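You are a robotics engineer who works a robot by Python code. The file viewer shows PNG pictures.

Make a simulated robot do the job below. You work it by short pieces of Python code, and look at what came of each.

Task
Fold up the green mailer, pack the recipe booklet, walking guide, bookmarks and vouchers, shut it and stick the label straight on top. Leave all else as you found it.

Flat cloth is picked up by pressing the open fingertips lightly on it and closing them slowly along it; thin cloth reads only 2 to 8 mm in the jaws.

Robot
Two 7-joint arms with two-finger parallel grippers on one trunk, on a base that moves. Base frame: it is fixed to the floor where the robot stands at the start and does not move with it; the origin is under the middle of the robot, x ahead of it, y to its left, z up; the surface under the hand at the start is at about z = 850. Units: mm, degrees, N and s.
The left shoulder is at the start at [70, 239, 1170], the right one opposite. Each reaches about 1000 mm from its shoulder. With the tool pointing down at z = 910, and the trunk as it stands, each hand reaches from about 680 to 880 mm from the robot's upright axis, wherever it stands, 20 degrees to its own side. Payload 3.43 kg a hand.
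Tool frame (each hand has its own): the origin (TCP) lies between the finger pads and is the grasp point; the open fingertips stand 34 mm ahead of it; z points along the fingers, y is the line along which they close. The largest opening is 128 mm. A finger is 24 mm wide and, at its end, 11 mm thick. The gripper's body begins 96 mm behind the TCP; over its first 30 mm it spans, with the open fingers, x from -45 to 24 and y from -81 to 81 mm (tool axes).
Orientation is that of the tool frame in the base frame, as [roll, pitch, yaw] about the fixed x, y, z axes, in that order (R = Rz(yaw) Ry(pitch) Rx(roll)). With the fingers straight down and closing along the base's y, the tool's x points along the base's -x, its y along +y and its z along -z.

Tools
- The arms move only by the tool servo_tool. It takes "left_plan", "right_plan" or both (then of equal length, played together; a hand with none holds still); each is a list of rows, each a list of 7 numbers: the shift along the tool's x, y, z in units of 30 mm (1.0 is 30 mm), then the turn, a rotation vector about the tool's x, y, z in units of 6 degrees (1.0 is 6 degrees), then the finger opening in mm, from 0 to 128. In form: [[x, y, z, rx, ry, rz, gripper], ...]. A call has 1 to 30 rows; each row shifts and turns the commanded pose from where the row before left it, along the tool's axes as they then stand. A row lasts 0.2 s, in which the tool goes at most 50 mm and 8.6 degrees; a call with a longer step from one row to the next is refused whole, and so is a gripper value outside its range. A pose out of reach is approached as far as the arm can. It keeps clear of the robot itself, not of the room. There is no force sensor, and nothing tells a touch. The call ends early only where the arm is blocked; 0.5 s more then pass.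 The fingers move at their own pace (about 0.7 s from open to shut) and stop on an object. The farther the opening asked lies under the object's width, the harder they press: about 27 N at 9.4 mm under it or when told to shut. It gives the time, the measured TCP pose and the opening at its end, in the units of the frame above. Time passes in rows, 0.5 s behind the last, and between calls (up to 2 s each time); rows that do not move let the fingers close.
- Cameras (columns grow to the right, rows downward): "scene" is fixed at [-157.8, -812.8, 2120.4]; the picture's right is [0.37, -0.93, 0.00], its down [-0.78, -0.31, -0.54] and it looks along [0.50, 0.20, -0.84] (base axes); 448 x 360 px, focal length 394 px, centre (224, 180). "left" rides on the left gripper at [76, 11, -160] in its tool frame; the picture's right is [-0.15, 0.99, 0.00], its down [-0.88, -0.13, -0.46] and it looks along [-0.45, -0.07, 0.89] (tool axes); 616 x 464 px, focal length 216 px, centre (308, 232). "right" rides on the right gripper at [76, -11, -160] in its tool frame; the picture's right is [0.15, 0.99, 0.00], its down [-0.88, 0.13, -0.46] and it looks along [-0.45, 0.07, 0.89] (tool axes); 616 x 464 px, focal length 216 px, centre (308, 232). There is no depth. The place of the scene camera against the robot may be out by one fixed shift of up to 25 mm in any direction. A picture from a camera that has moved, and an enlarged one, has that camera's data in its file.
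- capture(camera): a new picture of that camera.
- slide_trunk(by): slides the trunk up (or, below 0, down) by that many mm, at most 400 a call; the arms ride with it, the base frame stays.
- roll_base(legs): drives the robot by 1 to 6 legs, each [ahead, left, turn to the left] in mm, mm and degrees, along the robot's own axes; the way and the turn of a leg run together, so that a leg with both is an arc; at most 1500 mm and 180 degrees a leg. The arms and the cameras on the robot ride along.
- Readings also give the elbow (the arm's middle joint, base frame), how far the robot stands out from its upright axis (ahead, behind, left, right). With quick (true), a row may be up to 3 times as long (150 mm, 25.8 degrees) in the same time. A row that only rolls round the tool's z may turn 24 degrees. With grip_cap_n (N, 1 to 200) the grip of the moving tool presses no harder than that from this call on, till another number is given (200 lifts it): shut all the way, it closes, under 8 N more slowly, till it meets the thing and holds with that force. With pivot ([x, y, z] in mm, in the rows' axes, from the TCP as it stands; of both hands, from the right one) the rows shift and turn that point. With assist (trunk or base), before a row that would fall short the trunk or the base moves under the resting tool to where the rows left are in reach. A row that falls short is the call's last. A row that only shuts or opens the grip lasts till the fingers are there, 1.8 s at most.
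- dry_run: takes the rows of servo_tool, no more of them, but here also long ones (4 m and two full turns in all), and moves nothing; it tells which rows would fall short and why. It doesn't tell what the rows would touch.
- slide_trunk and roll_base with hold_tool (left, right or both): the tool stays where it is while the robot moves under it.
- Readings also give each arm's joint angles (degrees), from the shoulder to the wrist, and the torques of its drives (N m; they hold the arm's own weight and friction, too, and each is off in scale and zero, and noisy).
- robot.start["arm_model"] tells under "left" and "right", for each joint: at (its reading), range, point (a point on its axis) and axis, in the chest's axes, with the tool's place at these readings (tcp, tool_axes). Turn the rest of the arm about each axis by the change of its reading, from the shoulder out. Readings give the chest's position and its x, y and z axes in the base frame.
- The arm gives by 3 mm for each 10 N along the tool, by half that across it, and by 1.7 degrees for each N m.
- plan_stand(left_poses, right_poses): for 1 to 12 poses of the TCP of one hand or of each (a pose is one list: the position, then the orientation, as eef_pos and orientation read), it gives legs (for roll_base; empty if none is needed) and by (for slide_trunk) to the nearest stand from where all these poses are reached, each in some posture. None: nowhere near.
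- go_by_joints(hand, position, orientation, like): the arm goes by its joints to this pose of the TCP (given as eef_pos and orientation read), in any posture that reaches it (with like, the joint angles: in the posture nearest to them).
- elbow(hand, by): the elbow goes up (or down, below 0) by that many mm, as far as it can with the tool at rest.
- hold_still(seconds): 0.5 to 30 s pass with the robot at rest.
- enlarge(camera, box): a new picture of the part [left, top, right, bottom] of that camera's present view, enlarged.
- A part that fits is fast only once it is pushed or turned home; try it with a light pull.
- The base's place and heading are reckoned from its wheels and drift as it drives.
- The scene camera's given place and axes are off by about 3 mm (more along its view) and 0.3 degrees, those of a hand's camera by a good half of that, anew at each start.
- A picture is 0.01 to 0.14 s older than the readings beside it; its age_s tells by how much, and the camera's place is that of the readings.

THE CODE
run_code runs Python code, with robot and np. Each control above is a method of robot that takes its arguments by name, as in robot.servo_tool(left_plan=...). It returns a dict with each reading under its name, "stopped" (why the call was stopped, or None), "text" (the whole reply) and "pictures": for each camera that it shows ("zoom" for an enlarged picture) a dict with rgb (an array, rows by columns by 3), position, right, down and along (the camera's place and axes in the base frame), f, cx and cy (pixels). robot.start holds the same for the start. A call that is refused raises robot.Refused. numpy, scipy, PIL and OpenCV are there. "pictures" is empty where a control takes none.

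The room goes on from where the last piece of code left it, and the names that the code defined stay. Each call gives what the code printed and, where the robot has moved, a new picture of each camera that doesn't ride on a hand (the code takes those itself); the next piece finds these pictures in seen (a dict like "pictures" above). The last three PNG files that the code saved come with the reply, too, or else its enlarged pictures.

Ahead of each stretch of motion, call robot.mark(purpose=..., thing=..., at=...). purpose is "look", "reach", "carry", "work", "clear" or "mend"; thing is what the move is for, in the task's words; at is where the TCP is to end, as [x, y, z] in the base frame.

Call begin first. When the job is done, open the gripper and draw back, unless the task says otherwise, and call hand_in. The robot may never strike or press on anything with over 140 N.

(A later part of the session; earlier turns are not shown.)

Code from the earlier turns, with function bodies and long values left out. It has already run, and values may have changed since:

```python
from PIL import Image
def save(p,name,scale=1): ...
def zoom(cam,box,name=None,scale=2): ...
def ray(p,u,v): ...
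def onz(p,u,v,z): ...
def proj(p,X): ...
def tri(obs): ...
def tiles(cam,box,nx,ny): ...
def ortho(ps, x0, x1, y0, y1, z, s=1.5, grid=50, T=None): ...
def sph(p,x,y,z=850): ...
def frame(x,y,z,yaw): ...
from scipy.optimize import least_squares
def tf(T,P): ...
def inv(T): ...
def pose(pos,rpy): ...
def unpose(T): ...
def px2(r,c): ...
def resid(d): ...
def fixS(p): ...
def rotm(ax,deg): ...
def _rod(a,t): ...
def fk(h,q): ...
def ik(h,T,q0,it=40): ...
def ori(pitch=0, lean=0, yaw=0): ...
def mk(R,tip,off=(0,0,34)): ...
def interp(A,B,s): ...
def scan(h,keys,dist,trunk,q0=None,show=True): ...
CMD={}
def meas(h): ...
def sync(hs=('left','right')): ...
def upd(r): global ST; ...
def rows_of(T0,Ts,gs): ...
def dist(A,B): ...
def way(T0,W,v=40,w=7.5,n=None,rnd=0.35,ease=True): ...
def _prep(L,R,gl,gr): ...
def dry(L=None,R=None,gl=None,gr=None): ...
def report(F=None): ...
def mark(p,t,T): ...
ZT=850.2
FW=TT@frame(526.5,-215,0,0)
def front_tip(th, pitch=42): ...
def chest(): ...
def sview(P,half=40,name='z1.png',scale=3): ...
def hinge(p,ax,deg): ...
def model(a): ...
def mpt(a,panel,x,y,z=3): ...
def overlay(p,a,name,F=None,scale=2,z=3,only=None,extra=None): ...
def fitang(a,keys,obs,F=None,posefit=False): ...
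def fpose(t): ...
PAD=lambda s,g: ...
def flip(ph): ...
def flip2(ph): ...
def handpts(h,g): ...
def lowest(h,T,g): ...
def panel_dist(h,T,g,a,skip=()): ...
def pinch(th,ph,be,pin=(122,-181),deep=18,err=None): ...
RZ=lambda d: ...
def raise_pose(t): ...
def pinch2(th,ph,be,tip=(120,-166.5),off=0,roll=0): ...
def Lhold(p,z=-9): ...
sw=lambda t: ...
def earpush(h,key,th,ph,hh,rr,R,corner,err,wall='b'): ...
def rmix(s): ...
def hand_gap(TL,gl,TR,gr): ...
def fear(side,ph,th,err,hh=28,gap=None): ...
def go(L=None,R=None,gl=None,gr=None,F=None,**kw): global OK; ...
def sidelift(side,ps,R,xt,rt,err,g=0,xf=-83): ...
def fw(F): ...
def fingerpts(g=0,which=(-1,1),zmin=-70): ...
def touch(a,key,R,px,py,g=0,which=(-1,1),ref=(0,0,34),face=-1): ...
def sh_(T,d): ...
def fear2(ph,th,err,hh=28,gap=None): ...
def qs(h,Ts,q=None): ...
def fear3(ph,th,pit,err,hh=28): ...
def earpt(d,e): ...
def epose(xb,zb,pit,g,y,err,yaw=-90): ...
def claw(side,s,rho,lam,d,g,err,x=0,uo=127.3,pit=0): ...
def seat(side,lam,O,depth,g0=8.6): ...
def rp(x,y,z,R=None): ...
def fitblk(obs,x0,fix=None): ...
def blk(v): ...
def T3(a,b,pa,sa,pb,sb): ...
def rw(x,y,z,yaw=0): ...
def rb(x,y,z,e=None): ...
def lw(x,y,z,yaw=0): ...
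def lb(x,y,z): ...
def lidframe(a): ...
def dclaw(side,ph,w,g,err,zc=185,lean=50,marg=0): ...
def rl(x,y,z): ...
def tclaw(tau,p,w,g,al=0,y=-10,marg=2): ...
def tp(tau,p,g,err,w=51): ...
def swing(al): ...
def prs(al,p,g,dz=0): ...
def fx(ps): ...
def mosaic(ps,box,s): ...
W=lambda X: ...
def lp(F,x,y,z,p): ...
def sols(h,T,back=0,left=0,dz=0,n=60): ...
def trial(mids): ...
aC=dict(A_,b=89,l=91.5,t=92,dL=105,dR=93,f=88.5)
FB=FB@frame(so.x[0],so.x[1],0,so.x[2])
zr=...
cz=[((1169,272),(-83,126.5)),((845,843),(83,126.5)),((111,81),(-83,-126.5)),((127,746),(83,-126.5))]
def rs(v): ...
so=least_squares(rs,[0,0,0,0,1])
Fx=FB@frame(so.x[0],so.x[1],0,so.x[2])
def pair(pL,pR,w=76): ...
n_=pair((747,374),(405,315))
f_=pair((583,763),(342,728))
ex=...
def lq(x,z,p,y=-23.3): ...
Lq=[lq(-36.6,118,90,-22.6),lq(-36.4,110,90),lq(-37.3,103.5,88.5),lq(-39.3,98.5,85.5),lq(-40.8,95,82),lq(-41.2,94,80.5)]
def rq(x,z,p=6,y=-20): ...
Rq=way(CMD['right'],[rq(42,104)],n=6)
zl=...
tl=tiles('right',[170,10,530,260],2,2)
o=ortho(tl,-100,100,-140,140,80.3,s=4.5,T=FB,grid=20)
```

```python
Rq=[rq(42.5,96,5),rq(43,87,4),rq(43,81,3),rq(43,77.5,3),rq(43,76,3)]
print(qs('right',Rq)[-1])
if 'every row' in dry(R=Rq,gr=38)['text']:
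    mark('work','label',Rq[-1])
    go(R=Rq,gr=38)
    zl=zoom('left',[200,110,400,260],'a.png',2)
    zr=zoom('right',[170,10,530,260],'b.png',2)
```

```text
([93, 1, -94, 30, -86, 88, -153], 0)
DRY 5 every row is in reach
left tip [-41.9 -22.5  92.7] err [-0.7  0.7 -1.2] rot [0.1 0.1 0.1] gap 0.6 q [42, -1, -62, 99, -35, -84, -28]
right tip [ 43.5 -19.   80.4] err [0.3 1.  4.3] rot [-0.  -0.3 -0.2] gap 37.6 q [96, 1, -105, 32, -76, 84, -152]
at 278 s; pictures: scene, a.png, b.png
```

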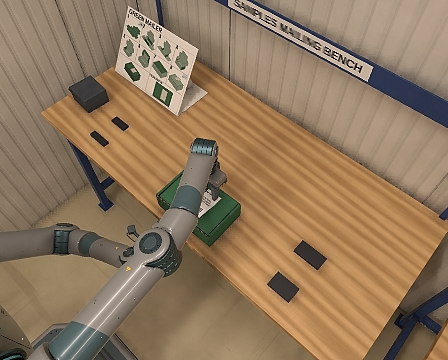

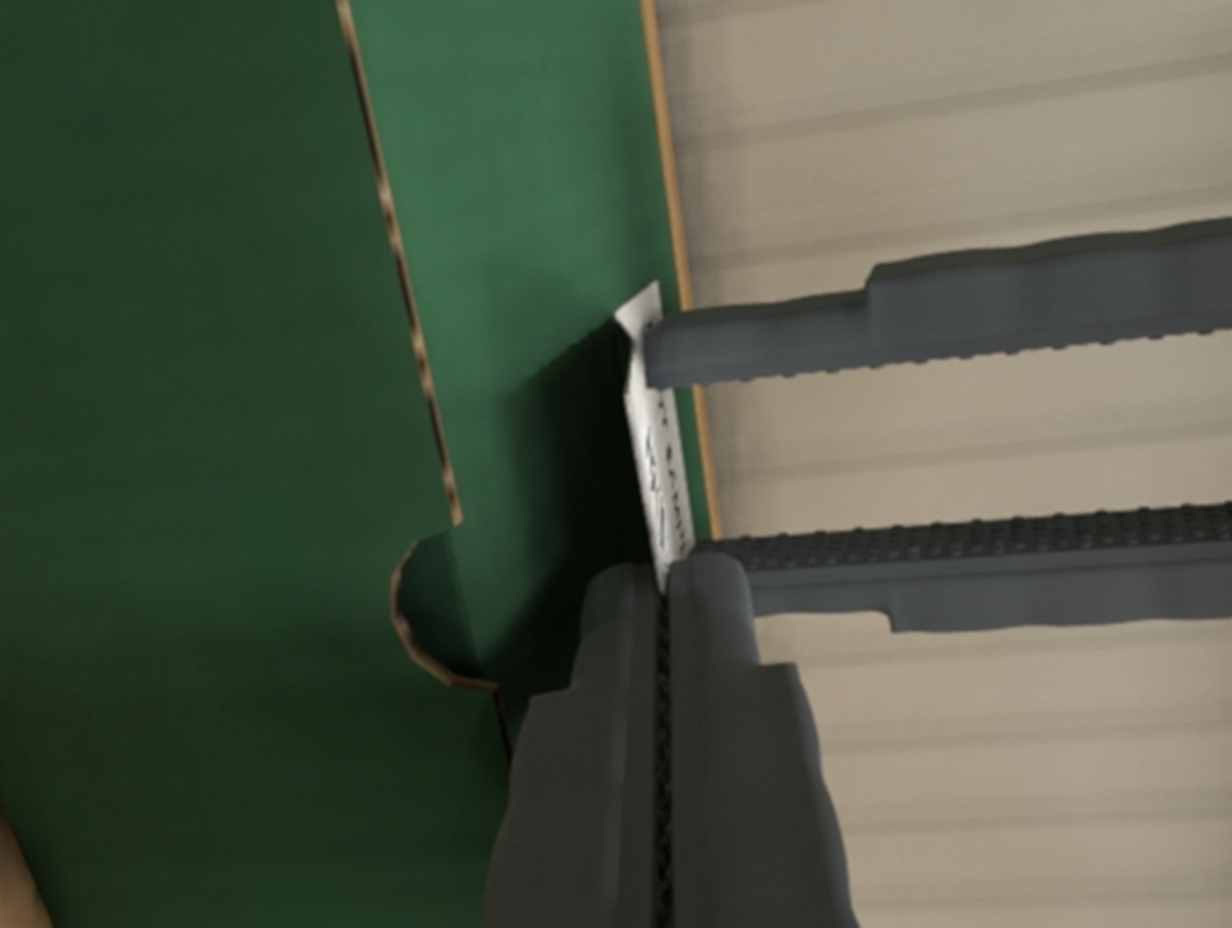

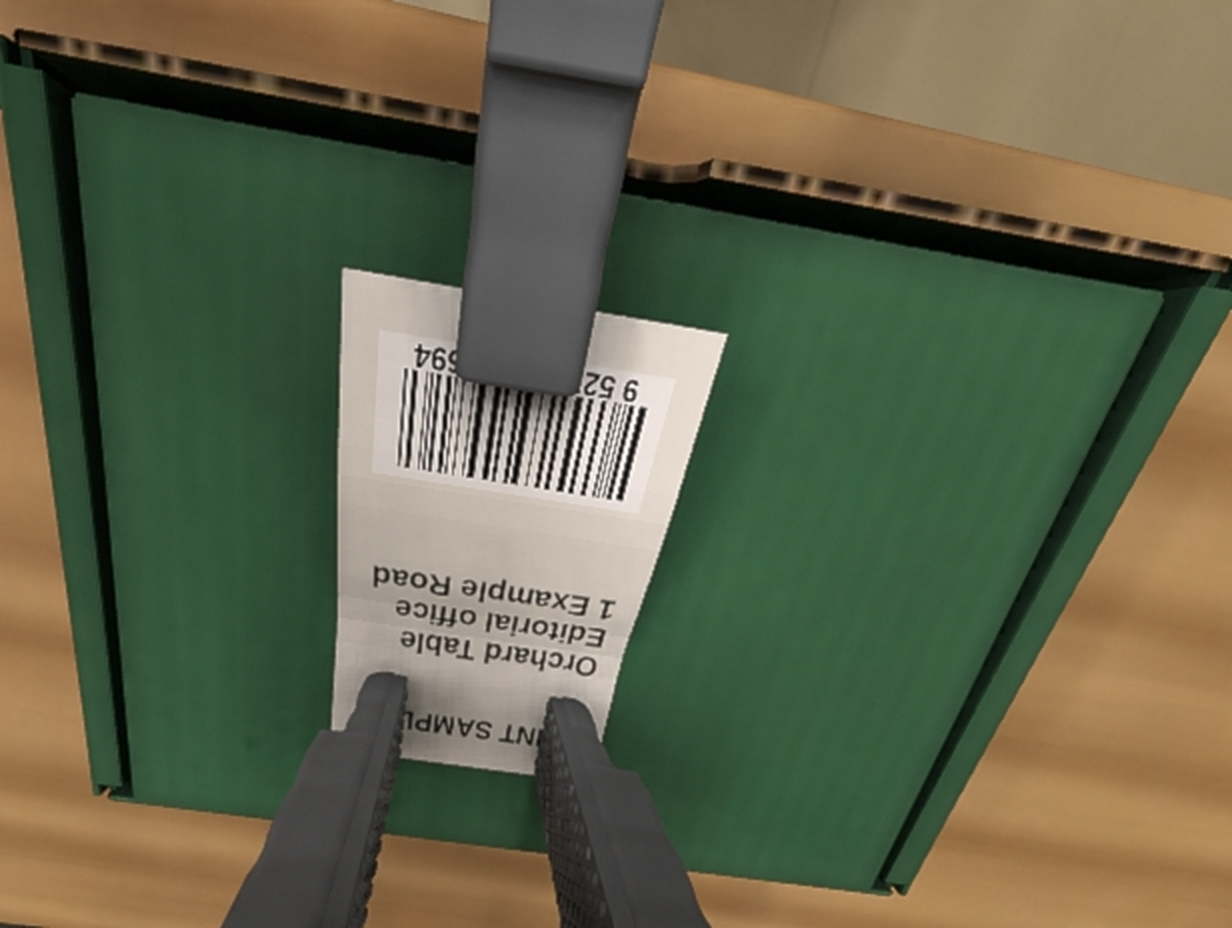

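```python
L0_=lq(-41.2,96.5,80.5)
def back(d): return sh_(L0_,-L0_[:3,2]*d)
endL=FB@mk(ori(82,0,-90),[-160,25,122])
Lq=[lq(-41.2,95.5,80.5),L0_,back(5),back(16),back(34)]+way(back(34),[back(70),endL],v=28,ease=False)
Lq=Lq[:-1]+[interp(Lq[-2],Lq[-1],.7),Lq[-1]]
G=[4,7,7,7,7,7,7,20,35,50]
print(len(Lq),qs('left',Lq)[-1],[lowest('left',T,g)['fing'] for T,g in zip(Lq,G)],[tf(inv(FB)@T,[0,0,34]).round().tolist() for T in Lq])
if 'every row' in dry(L=Lq,gl=G)['text']:
    mark('clear','label',Lq[-1])
    go(L=Lq,gl=G)
    zl=zoom('left',[200,110,400,260],'a.png',2)
    zr=zoom('right',[170,10,530,260],'b.png',2)
```

```text
10 ([23, -4, -54, 122, -48, -84, -49], 0) [84, 83, 84, 86, 89, 93, 98, 96, 92, 86] [[-41.0, -23.0, 95.0], [-41.0, -23.0, 96.0], [-46.0, -23.0, 97.0], [-57.0, -23.0, 99.0], [-75.0, -24.0, 102.0], [-101.0, -24.0, 106.0], [-123.0, -11.0, 112.0], [-141.0, 7.0, 117.0], [-154.0, 20.0, 120.0], [-160.0, 25.0, 122.0]]
DRY 10 every row is in reach
left tip [-160.6   24.6  122.8] err [-0.6 -0.5  0.8] rot [0.  0.  0.2] gap 50.3 q [37, 4, -67, 123, -42, -98, -35]
right tip [ 43.4 -19.   80.3] err [0.3 1.  4.2] rot [-0.  -0.2 -0.2] gap 37.6 q [96, 1, -105, 32, -76, 85, -152]
at 280 s; pictures: scene, a.png, b.png
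```

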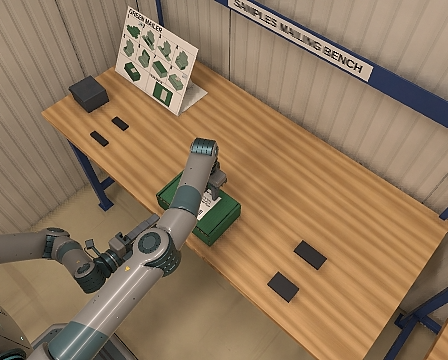

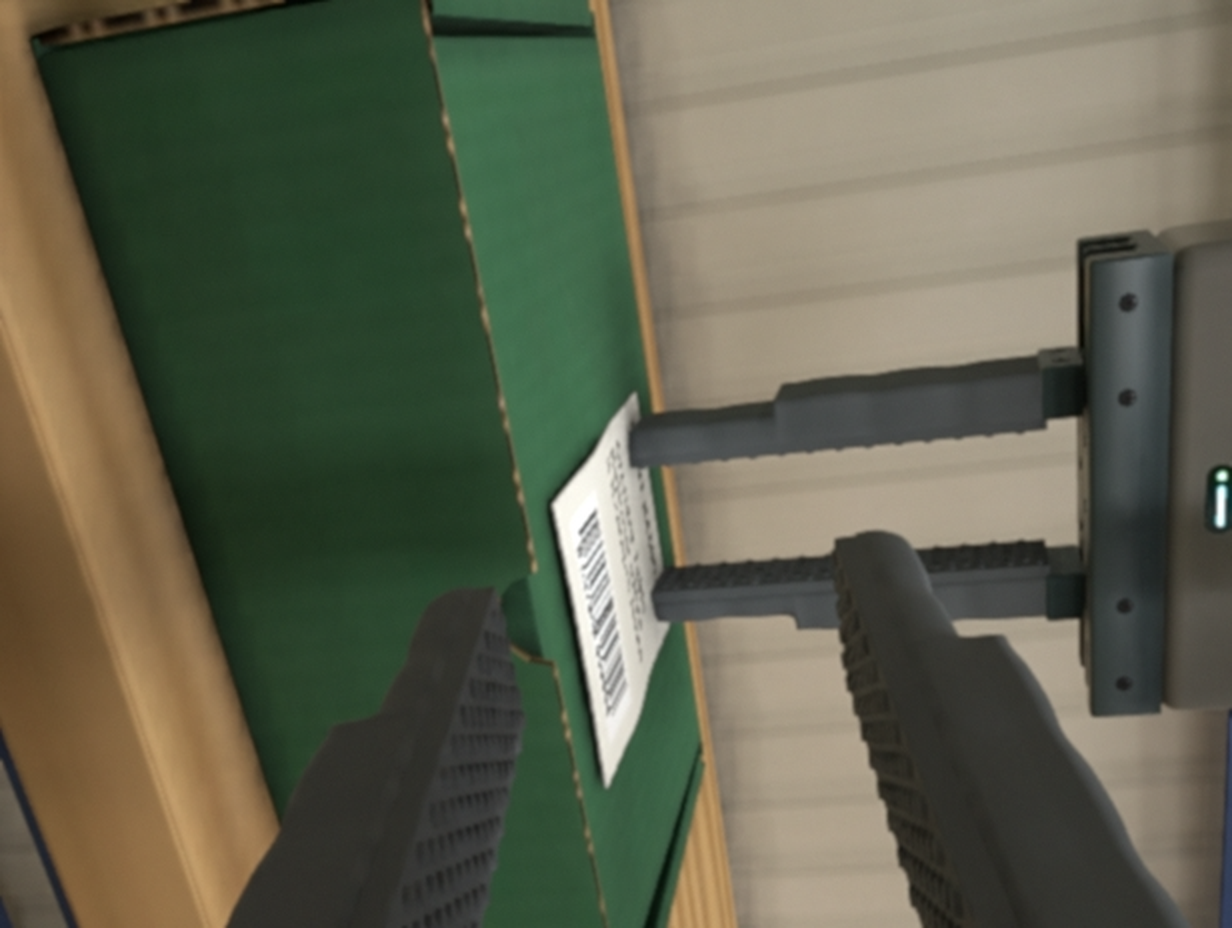

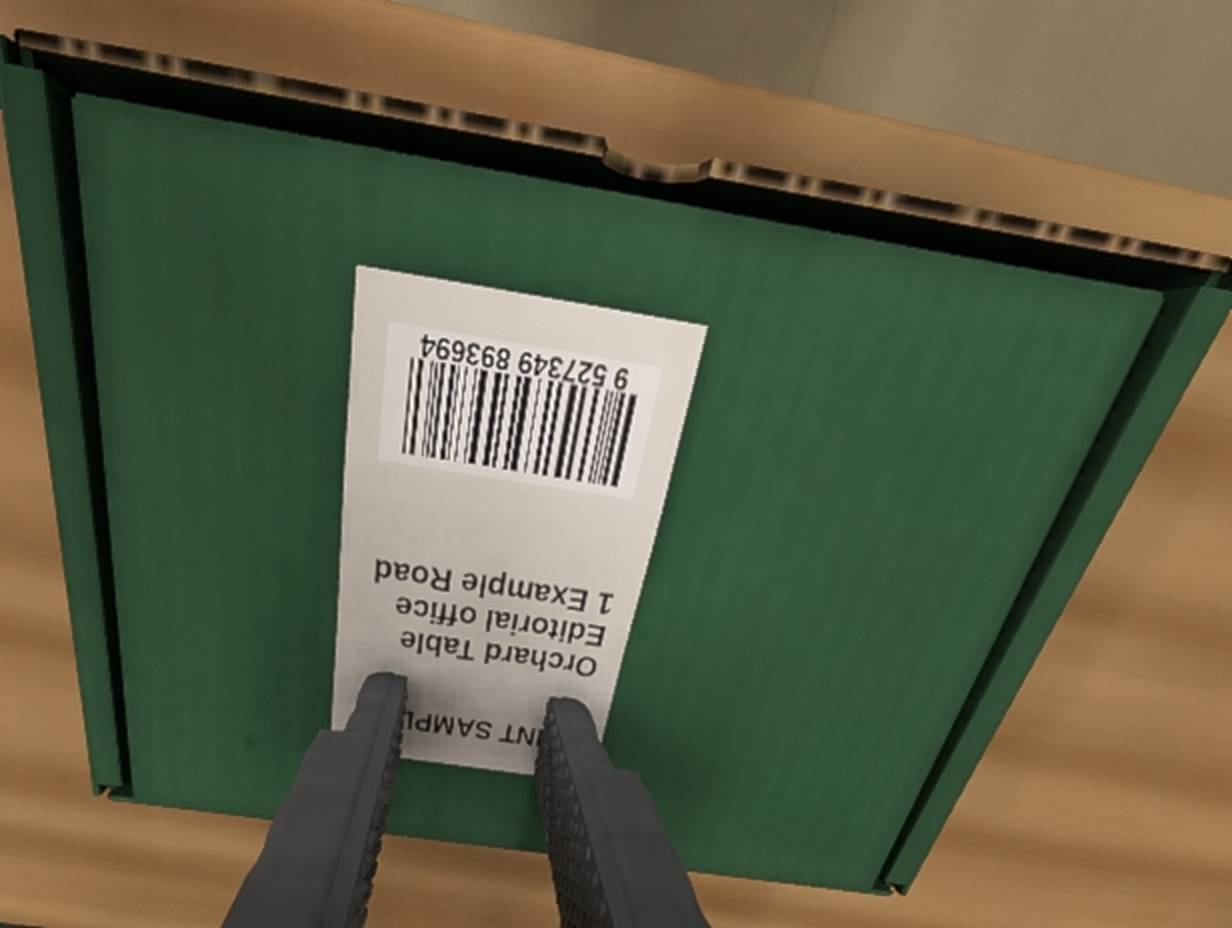

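```python
zb=zoom('left',[270,160,340,250],'c.png',2)
def stroke(x,dz=3.3): return rq(x,80.4-(43-x)*0.028-dz,2.5)
Rq=[stroke(x) for x in (40,32,22,12,3,-2)]
if 'every row' in dry(R=Rq,gr=38)['text']:
    mark('work','label',Rq[-1])
    go(R=Rq,gr=38)
    zl=zoom('left',[200,110,400,260],'a.png',2)
    zr=zoom('right',[150,20,530,290],'b.png',2)
```

```text
DRY 6 every row is in reach
left tip [-160.4   24.6  122.7] err [-0.4 -0.5  0.7] rot [0.  0.  0.2] gap 50.3 q [37, 4, -67, 123, -42, -98, -35]
right tip [ -2.7 -20.1  79.3] err [-0.7 -0.1  3.5] rot [-0.  -0.1 -0.3] gap 37.6 q [99, 10, -106, 54, -76, 82, -139]
at 282 s; pictures: scene, c.png, a.png, b.png
```

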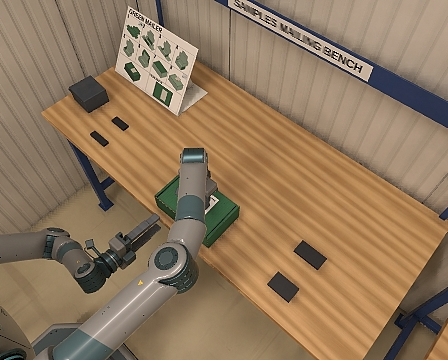

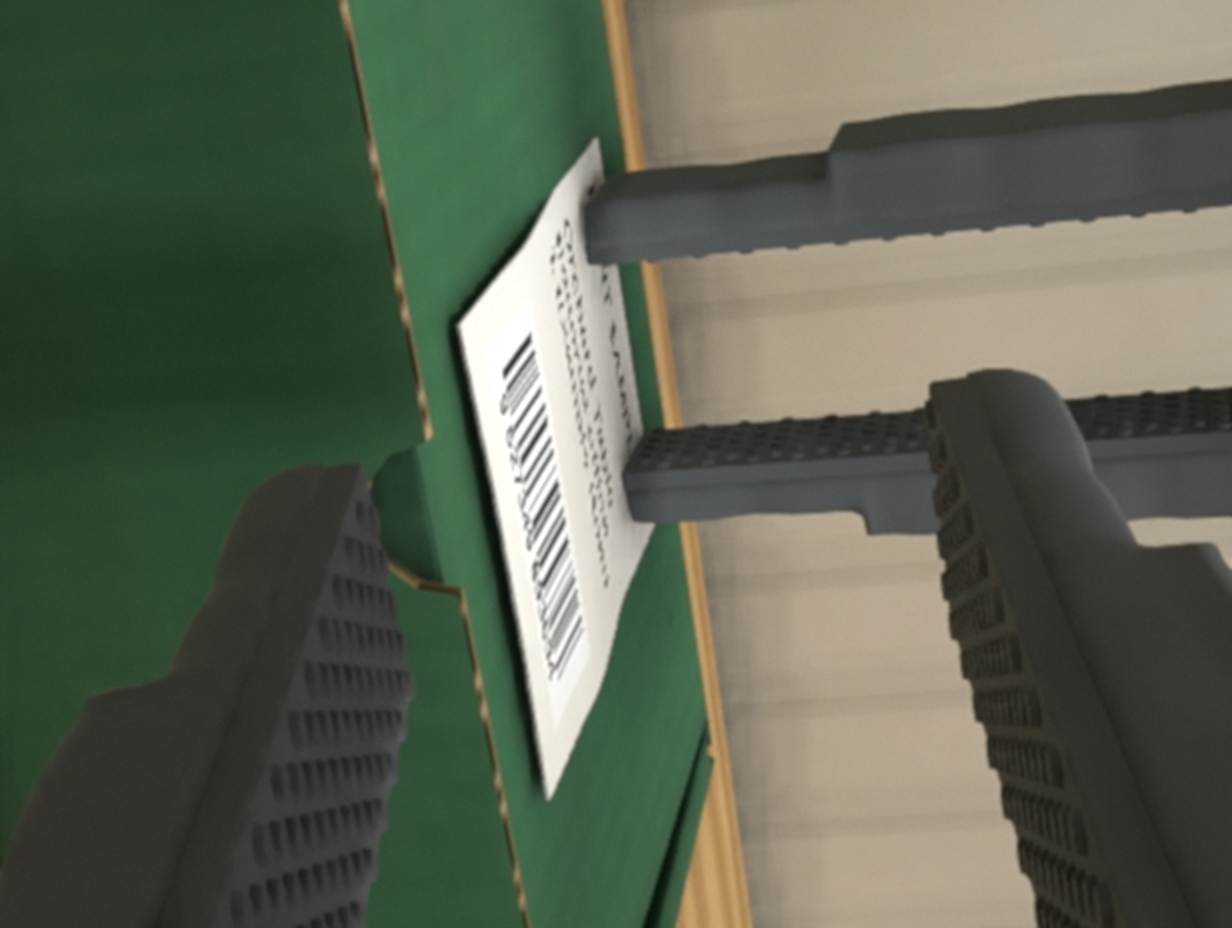

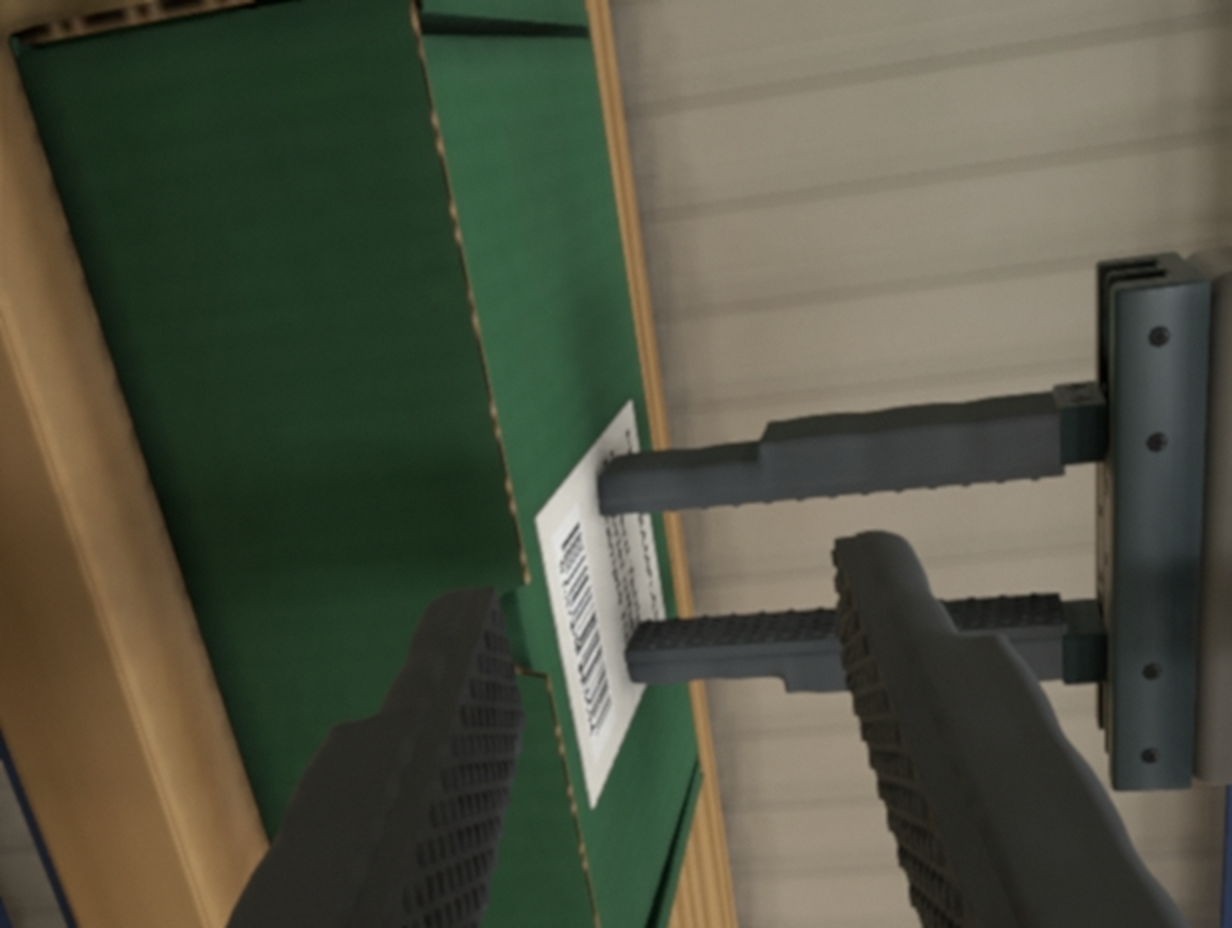

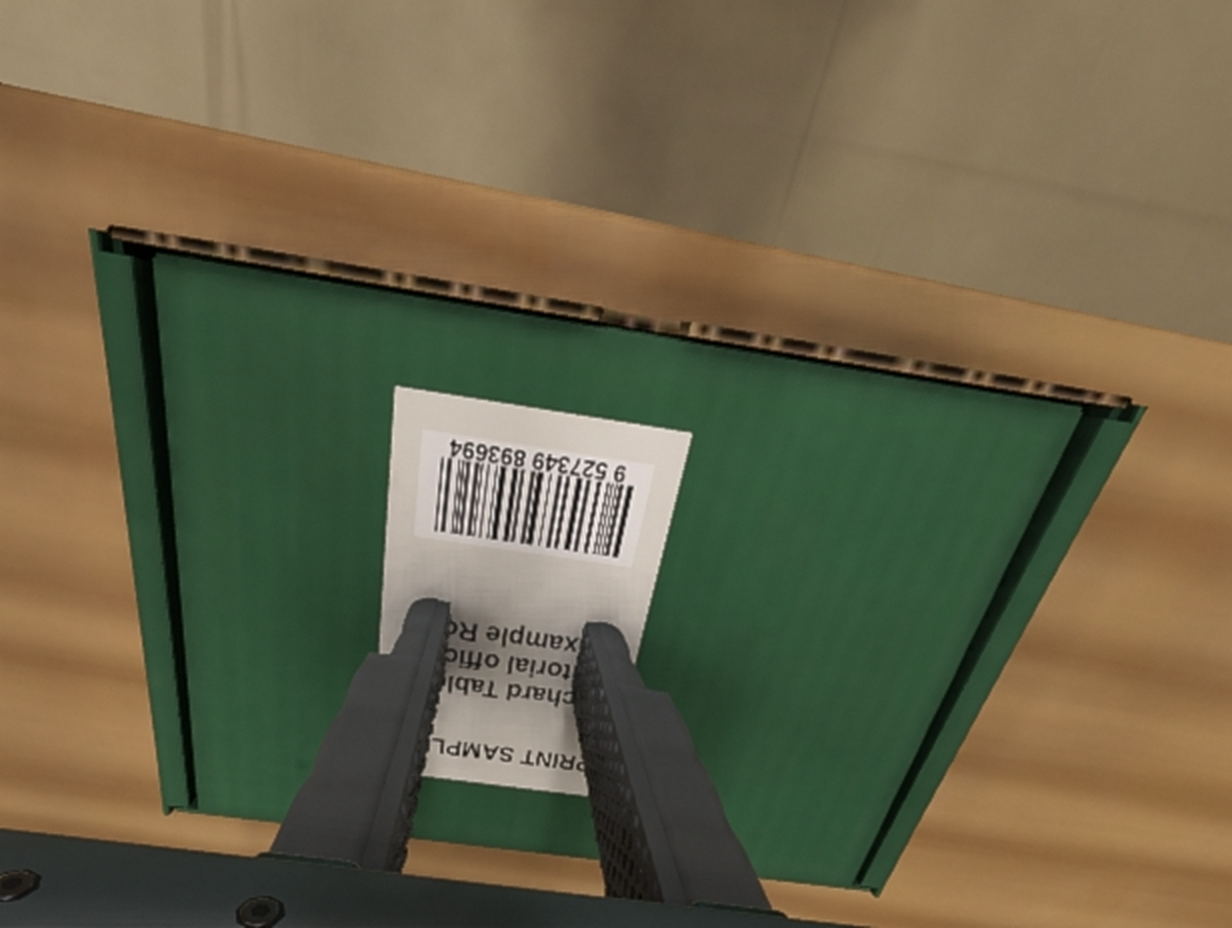

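```python
cz=[((1148,406),(-83,126.5)),((878,897),(83,126.5)),((89,229),(-83,-126.5)),((165,815),(83,-126.5))]
def rs(v): return np.concatenate([proj(zr,tf(FB@frame(v[0],v[1],0,v[2]),[x,y*v[4],80+v[3]]))-np.array(c)/2 for c,(x,y) in cz])
so=least_squares(rs,[0,0,0,0,1]); print(so.x.round(2),so.fun.round(1))
FB=FB@frame(so.x[0],so.x[1],0,so.x[2]); print(fw(FB)); report(FB)
tl=tiles('right',[150,40,530,300],2,2)
o=ortho(tl,-125,100,-140,140,78.5,s=4,T=FB,grid=20); Image.fromarray(o).save('a.png')
```

```text
[-6.9   0.97 -0.04  1.68  1.  ] [-0.3 -0.   0.4  0.1  0.2 -0.1 -0.2  0.1]
(array([ 55.3, -58.7]), np.float64(1.5))
left tip [-153.5   23.5  122.7] err [-0.4 -0.5  0.7] rot [0.  0.  0.2] gap 50.3 q [37, 4, -67, 123, -42, -98, -35]
right tip [  4.3 -21.1  79.3] err [-0.7 -0.1  3.5] rot [-0.  -0.1 -0.3] gap 37.6 q [99, 10, -106, 54, -76, 82, -139]
at 282 s; pictures: a.png
```

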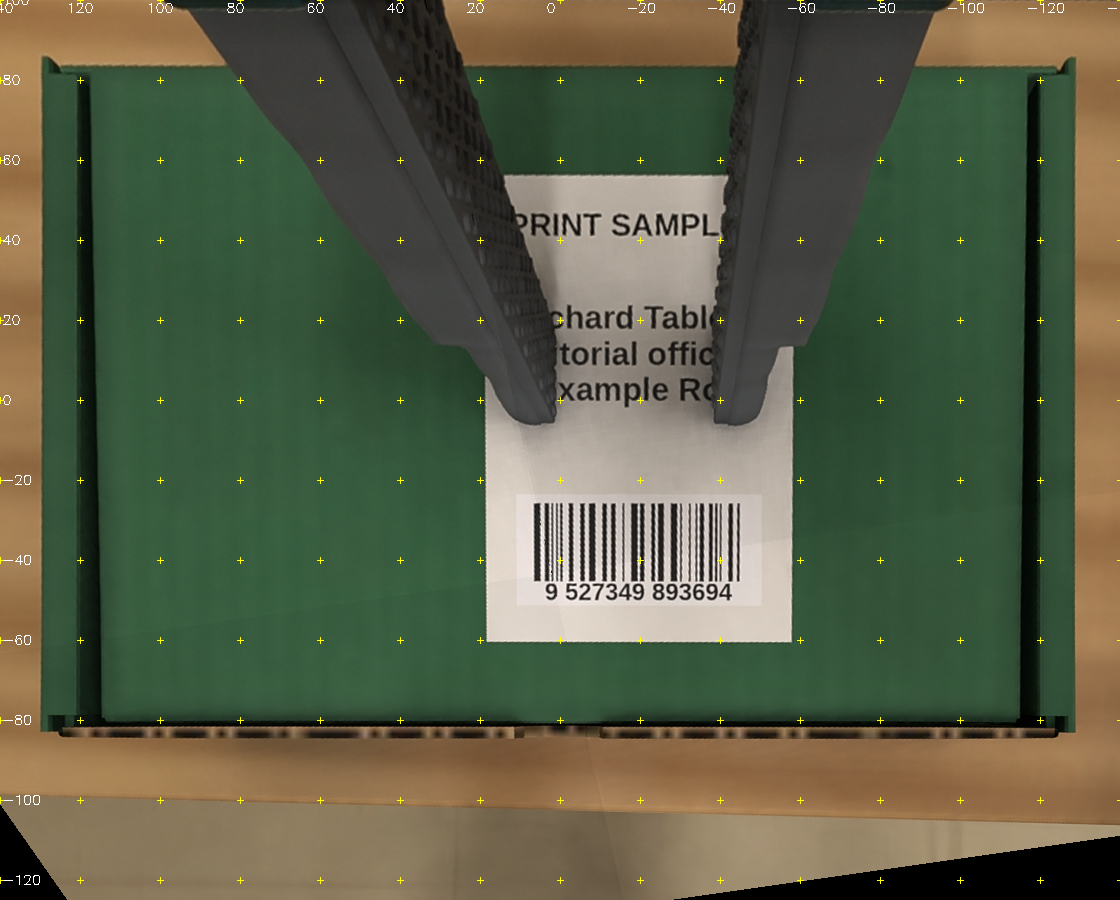

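```python
def stroke(x,dz): return rq(x,79.3-(4.3-x)*0.028-dz,2.2,-20.5)
Rq=[stroke(1,3.1),stroke(-8,2.8),stroke(-20,2.8),stroke(-32,2.8),stroke(-41,3.0),stroke(-43,4.6)]
print(hand_gap(CMD['left'],50,Rq[-1],38))
if 'every row' in dry(R=Rq,gr=38)['text']:
    mark('work','label',Rq[-1])
    go(R=Rq,gr=38)
    zl=zoom('left',[200,110,400,260],'a.png',2)
    zr=zoom('right',[150,50,530,320],'b.png',2)
```

```text
90
DRY 6 every row is in reach
left tip [-153.9   23.1  122.9] err [-0.7 -1.   0.9] rot [0.  0.  0.2] gap 50.3 q [37, 4, -67, 123, -41, -98, -36]
right tip [-41.  -20.6  78.4] err [ 1.6 -0.1  5. ] rot [ 0.1 -0.7 -0.2] gap 37.6 q [102, 15, -108, 70, -76, 79, -130]
at 284 s; pictures: scene, a.png, b.png
```

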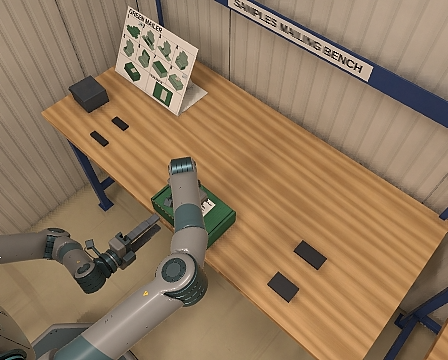

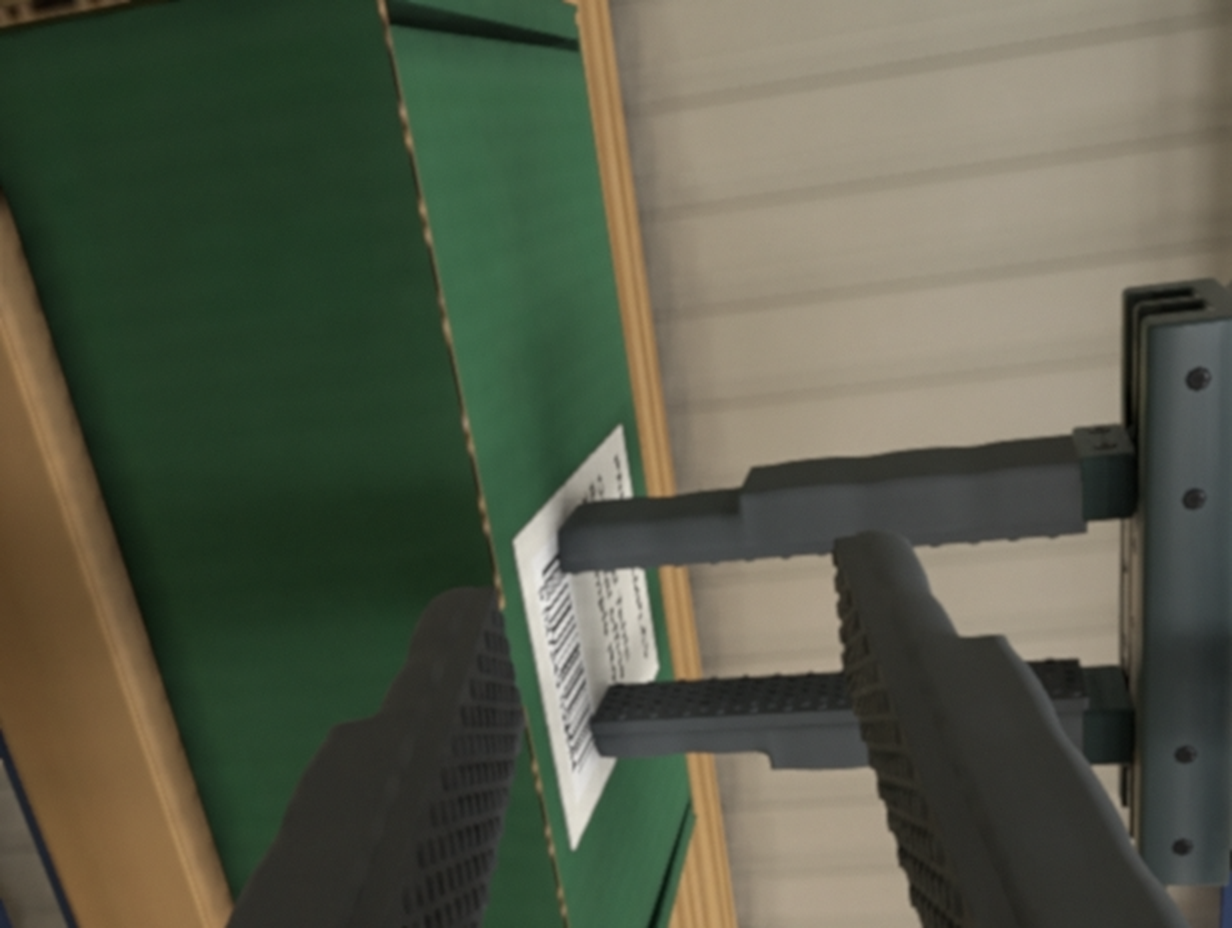

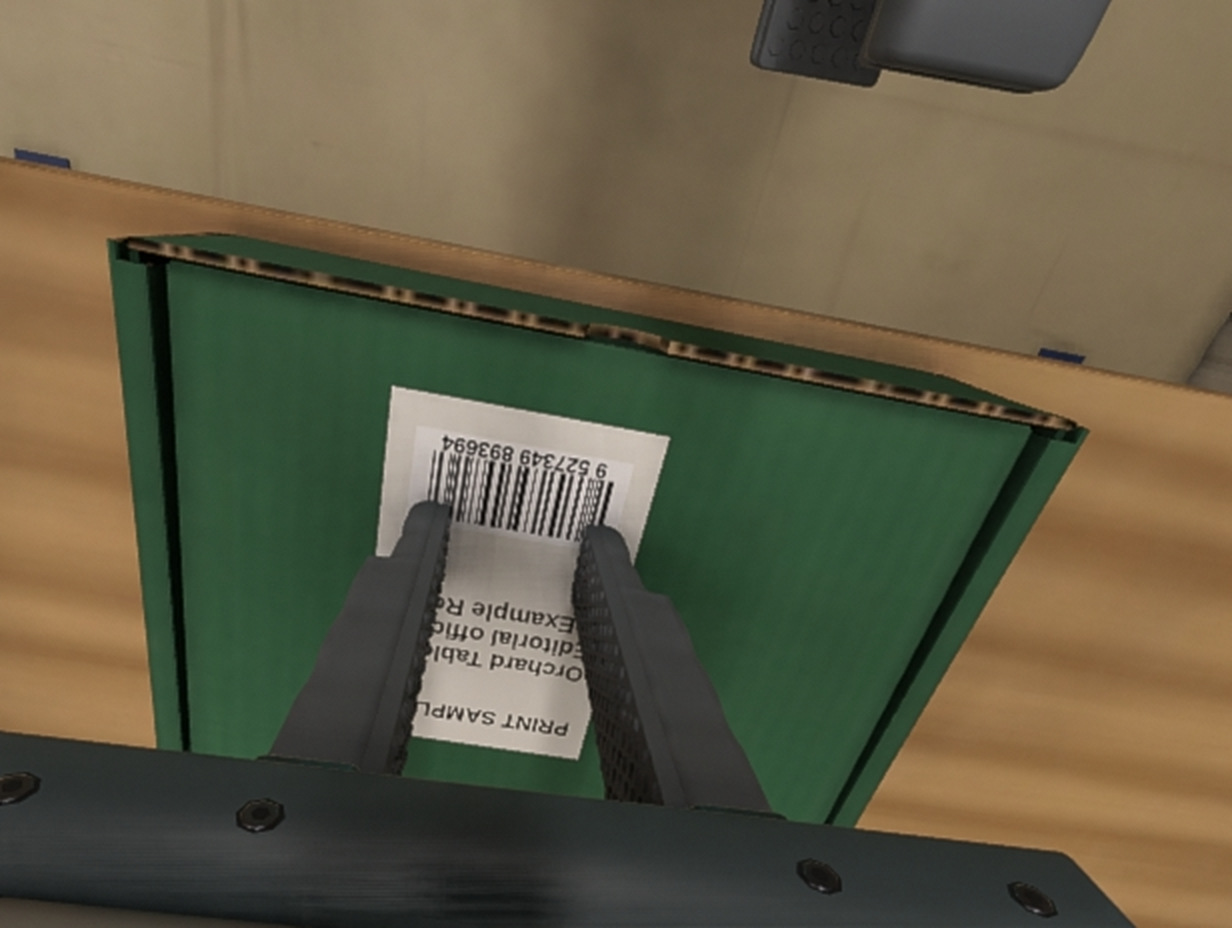

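```python
for n,(u,v),z in (('LF',(1089,431),81.3),('RF',(108,239),81.3),('labNL',(670,436),77.3),('labNR',(392,386),77.3),('labFL',(578,760),80.3),('edge1',(0,157),0),('edge2',(1232,393),0),('baseRF',(222,233),0),('baseLF',(943,376),0)):
    P=onz(zr,u/2,v/2,ZT+z); print(n,tf(inv(FB),P).round(1),W(P))
```

```text
LF [-98.6 127.5  81.3] [-46.6  66.3  81.3]
RF [-107.5 -125.7   81.3] [ -48.9 -187.1   81.3]
labNL [-80.2  18.7  77.3] [-25.3 -42.   77.3]
labNR [-82.5 -57.6  77.3] [ -25.7 -118.4   77.3]
labFL [35.3 15.1 80.3] [ 90.2 -42.7  80.3]
edge1 [-118.4 -198.7    0. ] [ -57.9 -260.4    0. ]
edge2 [-107.4  240.3    0. ] [-58.2 178.8   0. ]
baseRF [-106.7 -128.7    0. ] [ -48.  -190.1    0. ]
baseLF [-97.7 132.    0. ] [-45.8  70.8   0. ]
at 284 s; pictures: none, as the robot has not moved
```

```python
FB=FW@frame(35.2,-61.1,0,-0.5); report(FB)
zl_=lambda x:78.4+(x+20.5)*0.028
def st(x,dz): return rq(x,zl_(x)-dz,2.2,-20)
Rq=[st(-22,-4),st(-32,-8),st(-43,-6),st(-46,0),st(-46,4.6),st(-45,4.6)]+[rq(x,zl_(-46)-4.4+0.014*(x+46),2.2,-20) for x in (-38,-27,-16,-8)]
print([hand_gap(CMD['left'],50,T,38) for T in Rq])
if 'every row' in dry(R=Rq,gr=38)['text']:
    mark('mend','label',Rq[-1])
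    go(R=Rq,gr=38)
    zl=zoom('left',[200,110,400,260],'a.png',2)
    zr=zoom('right',[150,50,530,320],'b.png',2)
```

```text
left tip [-134.5   20.3  122.9] err [-0.7 -1.   0.9] rot [0.  0.  0.2] gap 50.3 q [37, 4, -67, 123, -41, -98, -36]
right tip [-20.2 -19.4  78.4] err [ 1.6 -0.1  5. ] rot [ 0.1 -0.7 -0.2] gap 37.6 q [102, 15, -108, 70, -76, 79, -130]
[92, 83, 72, 68, 68, 69, 76, 87, 96, 103]
DRY 10 every row is in reach
left tip [-134.7   20.4  123. ] err [-0.9 -1.   1. ] rot [0.  0.  0.2] gap 50.3 q [37, 4, -67, 123, -41, -98, -36]
right tip [-11.4 -19.4  77.9] err [-3.2  0.6  4.1] rot [ 0.   0.3 -0.1] gap 37.6 q [101, 14, -107, 66, -76, 80, -131]
at 286 s; pictures: scene, a.png, b.png
```

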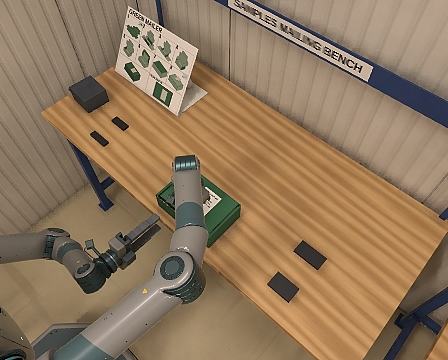

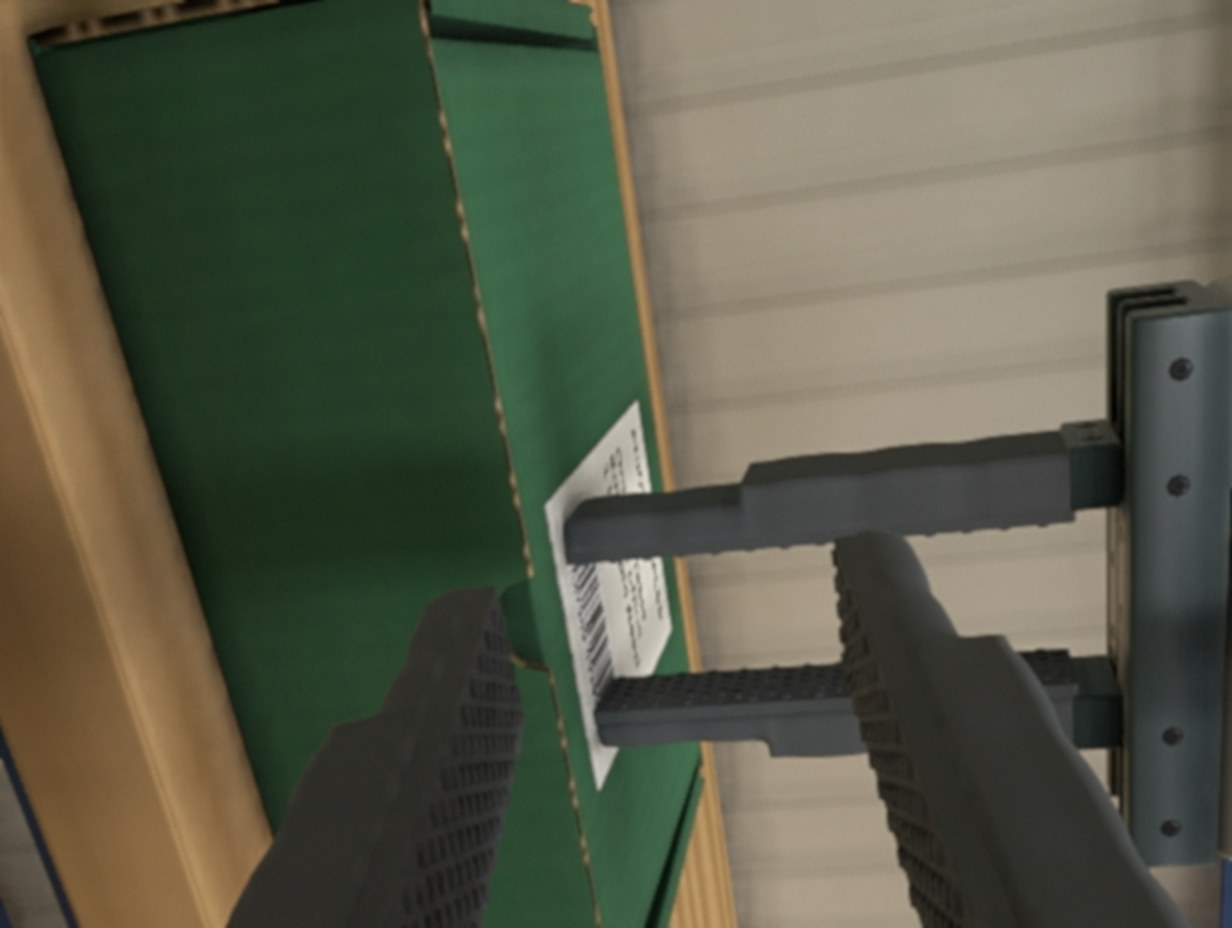

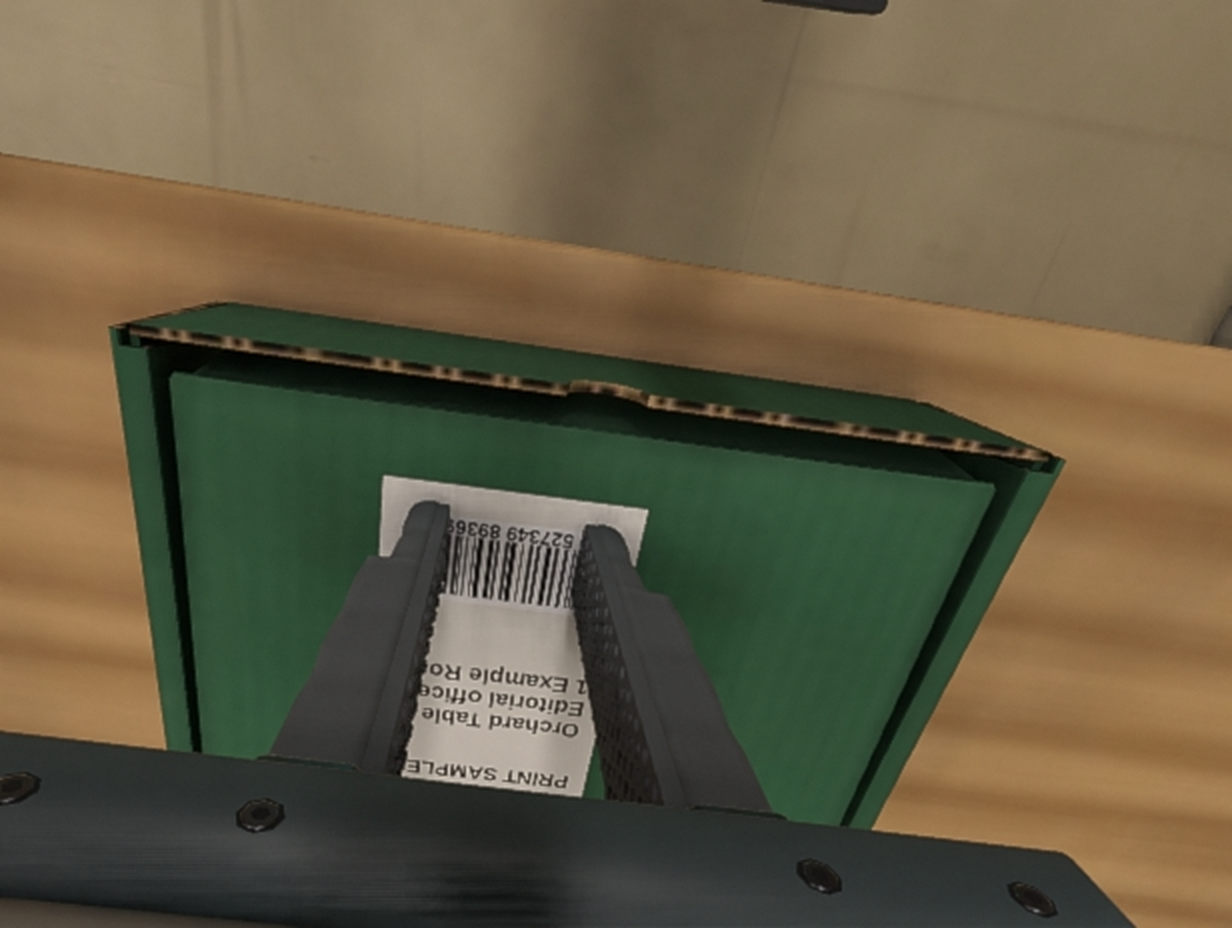

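```python
LF_,RF_=[W(onz(zr,u/2,v/2,ZT+81.3)) for u,v in ((1065,461),(109,327))]
yaw=np.degrees(np.arctan2(-(LF_-RF_)[0],(LF_-RF_)[1])); c=(LF_+RF_)/2+83*np.array([np.cos(np.radians(yaw)),np.sin(np.radians(yaw)),0])
FB=FW@frame(c[0],c[1],0,yaw); print(fw(FB)); report(FB)
for n,(u,v),z in (('lidL',(995,485),76.7),('lidR',(171,374),76.7),('labNL',(649,510),77.3),('labNR',(383,476),77.3),('wallL',(1050,456),79.5),('wallR',(131,325),79.5)):
    print(n,tf(inv(FB),onz(zr,u/2,v/2,ZT+z)).round(1))
zs=sview(tf(FB,[40,-110,60]),25,'a.png',2.5)
```

```text
(array([ 58.4, -61. ]), np.float64(0.3))
left tip [-157.6   22.3  123. ] err [-0.9 -1.   1. ] rot [0.  0.  0.2] gap 50.3 q [37, 4, -67, 123, -41, -98, -36]
right tip [-34.8 -19.2  77.9] err [-3.2  0.6  4.1] rot [ 0.   0.3 -0.1] gap 37.6 q [101, 14, -107, 66, -76, 80, -131]
lidL [-72.9 114.6  76.7]
lidR [ -72.5 -114.7   76.7]
labNL [-52.6  18.9  77.3]
labNR [-52.4 -57.8  77.3]
wallL [-83.4 123.6  79.5]
wallR [ -83.9 -122.3   79.5]
at 286 s; pictures: a.png
```

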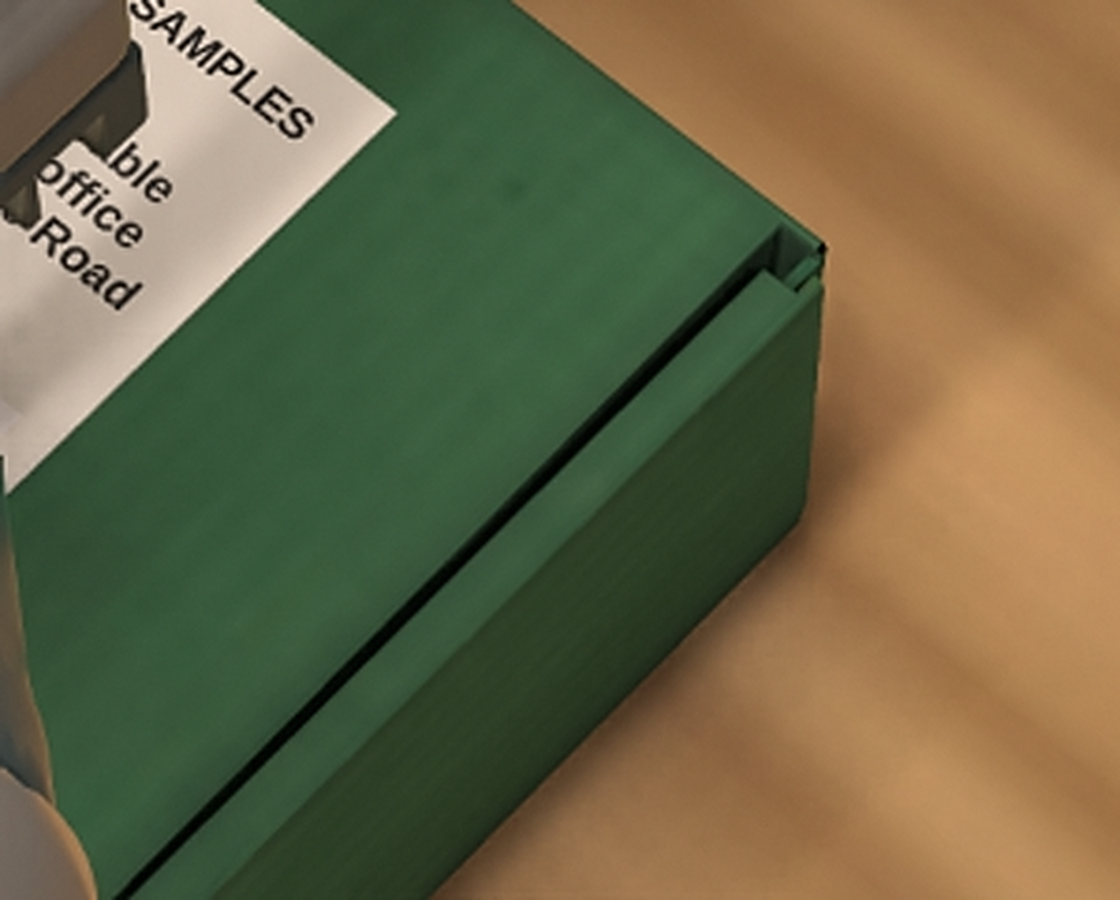

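```python
C0=CMD['right']; ex_=FB[:3,0]
Rq=[sh_(C0,-ex_*d+np.array([0,0,z])) for d,z in ((3,0.2),(7,0.4),(10,0.6))]
mark('mend','green mailer lid',Rq[-1])
go(R=Rq,gr=38)
zr=zoom('right',[150,50,530,320],'b.png',2)
zs=sview(tf(FB,[40,-110,60]),25,'a.png',2.5)
```

```text
left tip [-157.2   22.3  122.8] err [-0.6 -1.1  0.8] rot [0.  0.  0.2] gap 50.3 q [37, 4, -67, 123, -42, -98, -36]
right tip [-42.4 -20.3  77.1] err [-1.1 -0.5  2.7] rot [-0.  -0.3 -0.1] gap 37.6 q [102, 15, -107, 69, -76, 80, -128]
at 287 s; pictures: scene, b.png, a.png
```

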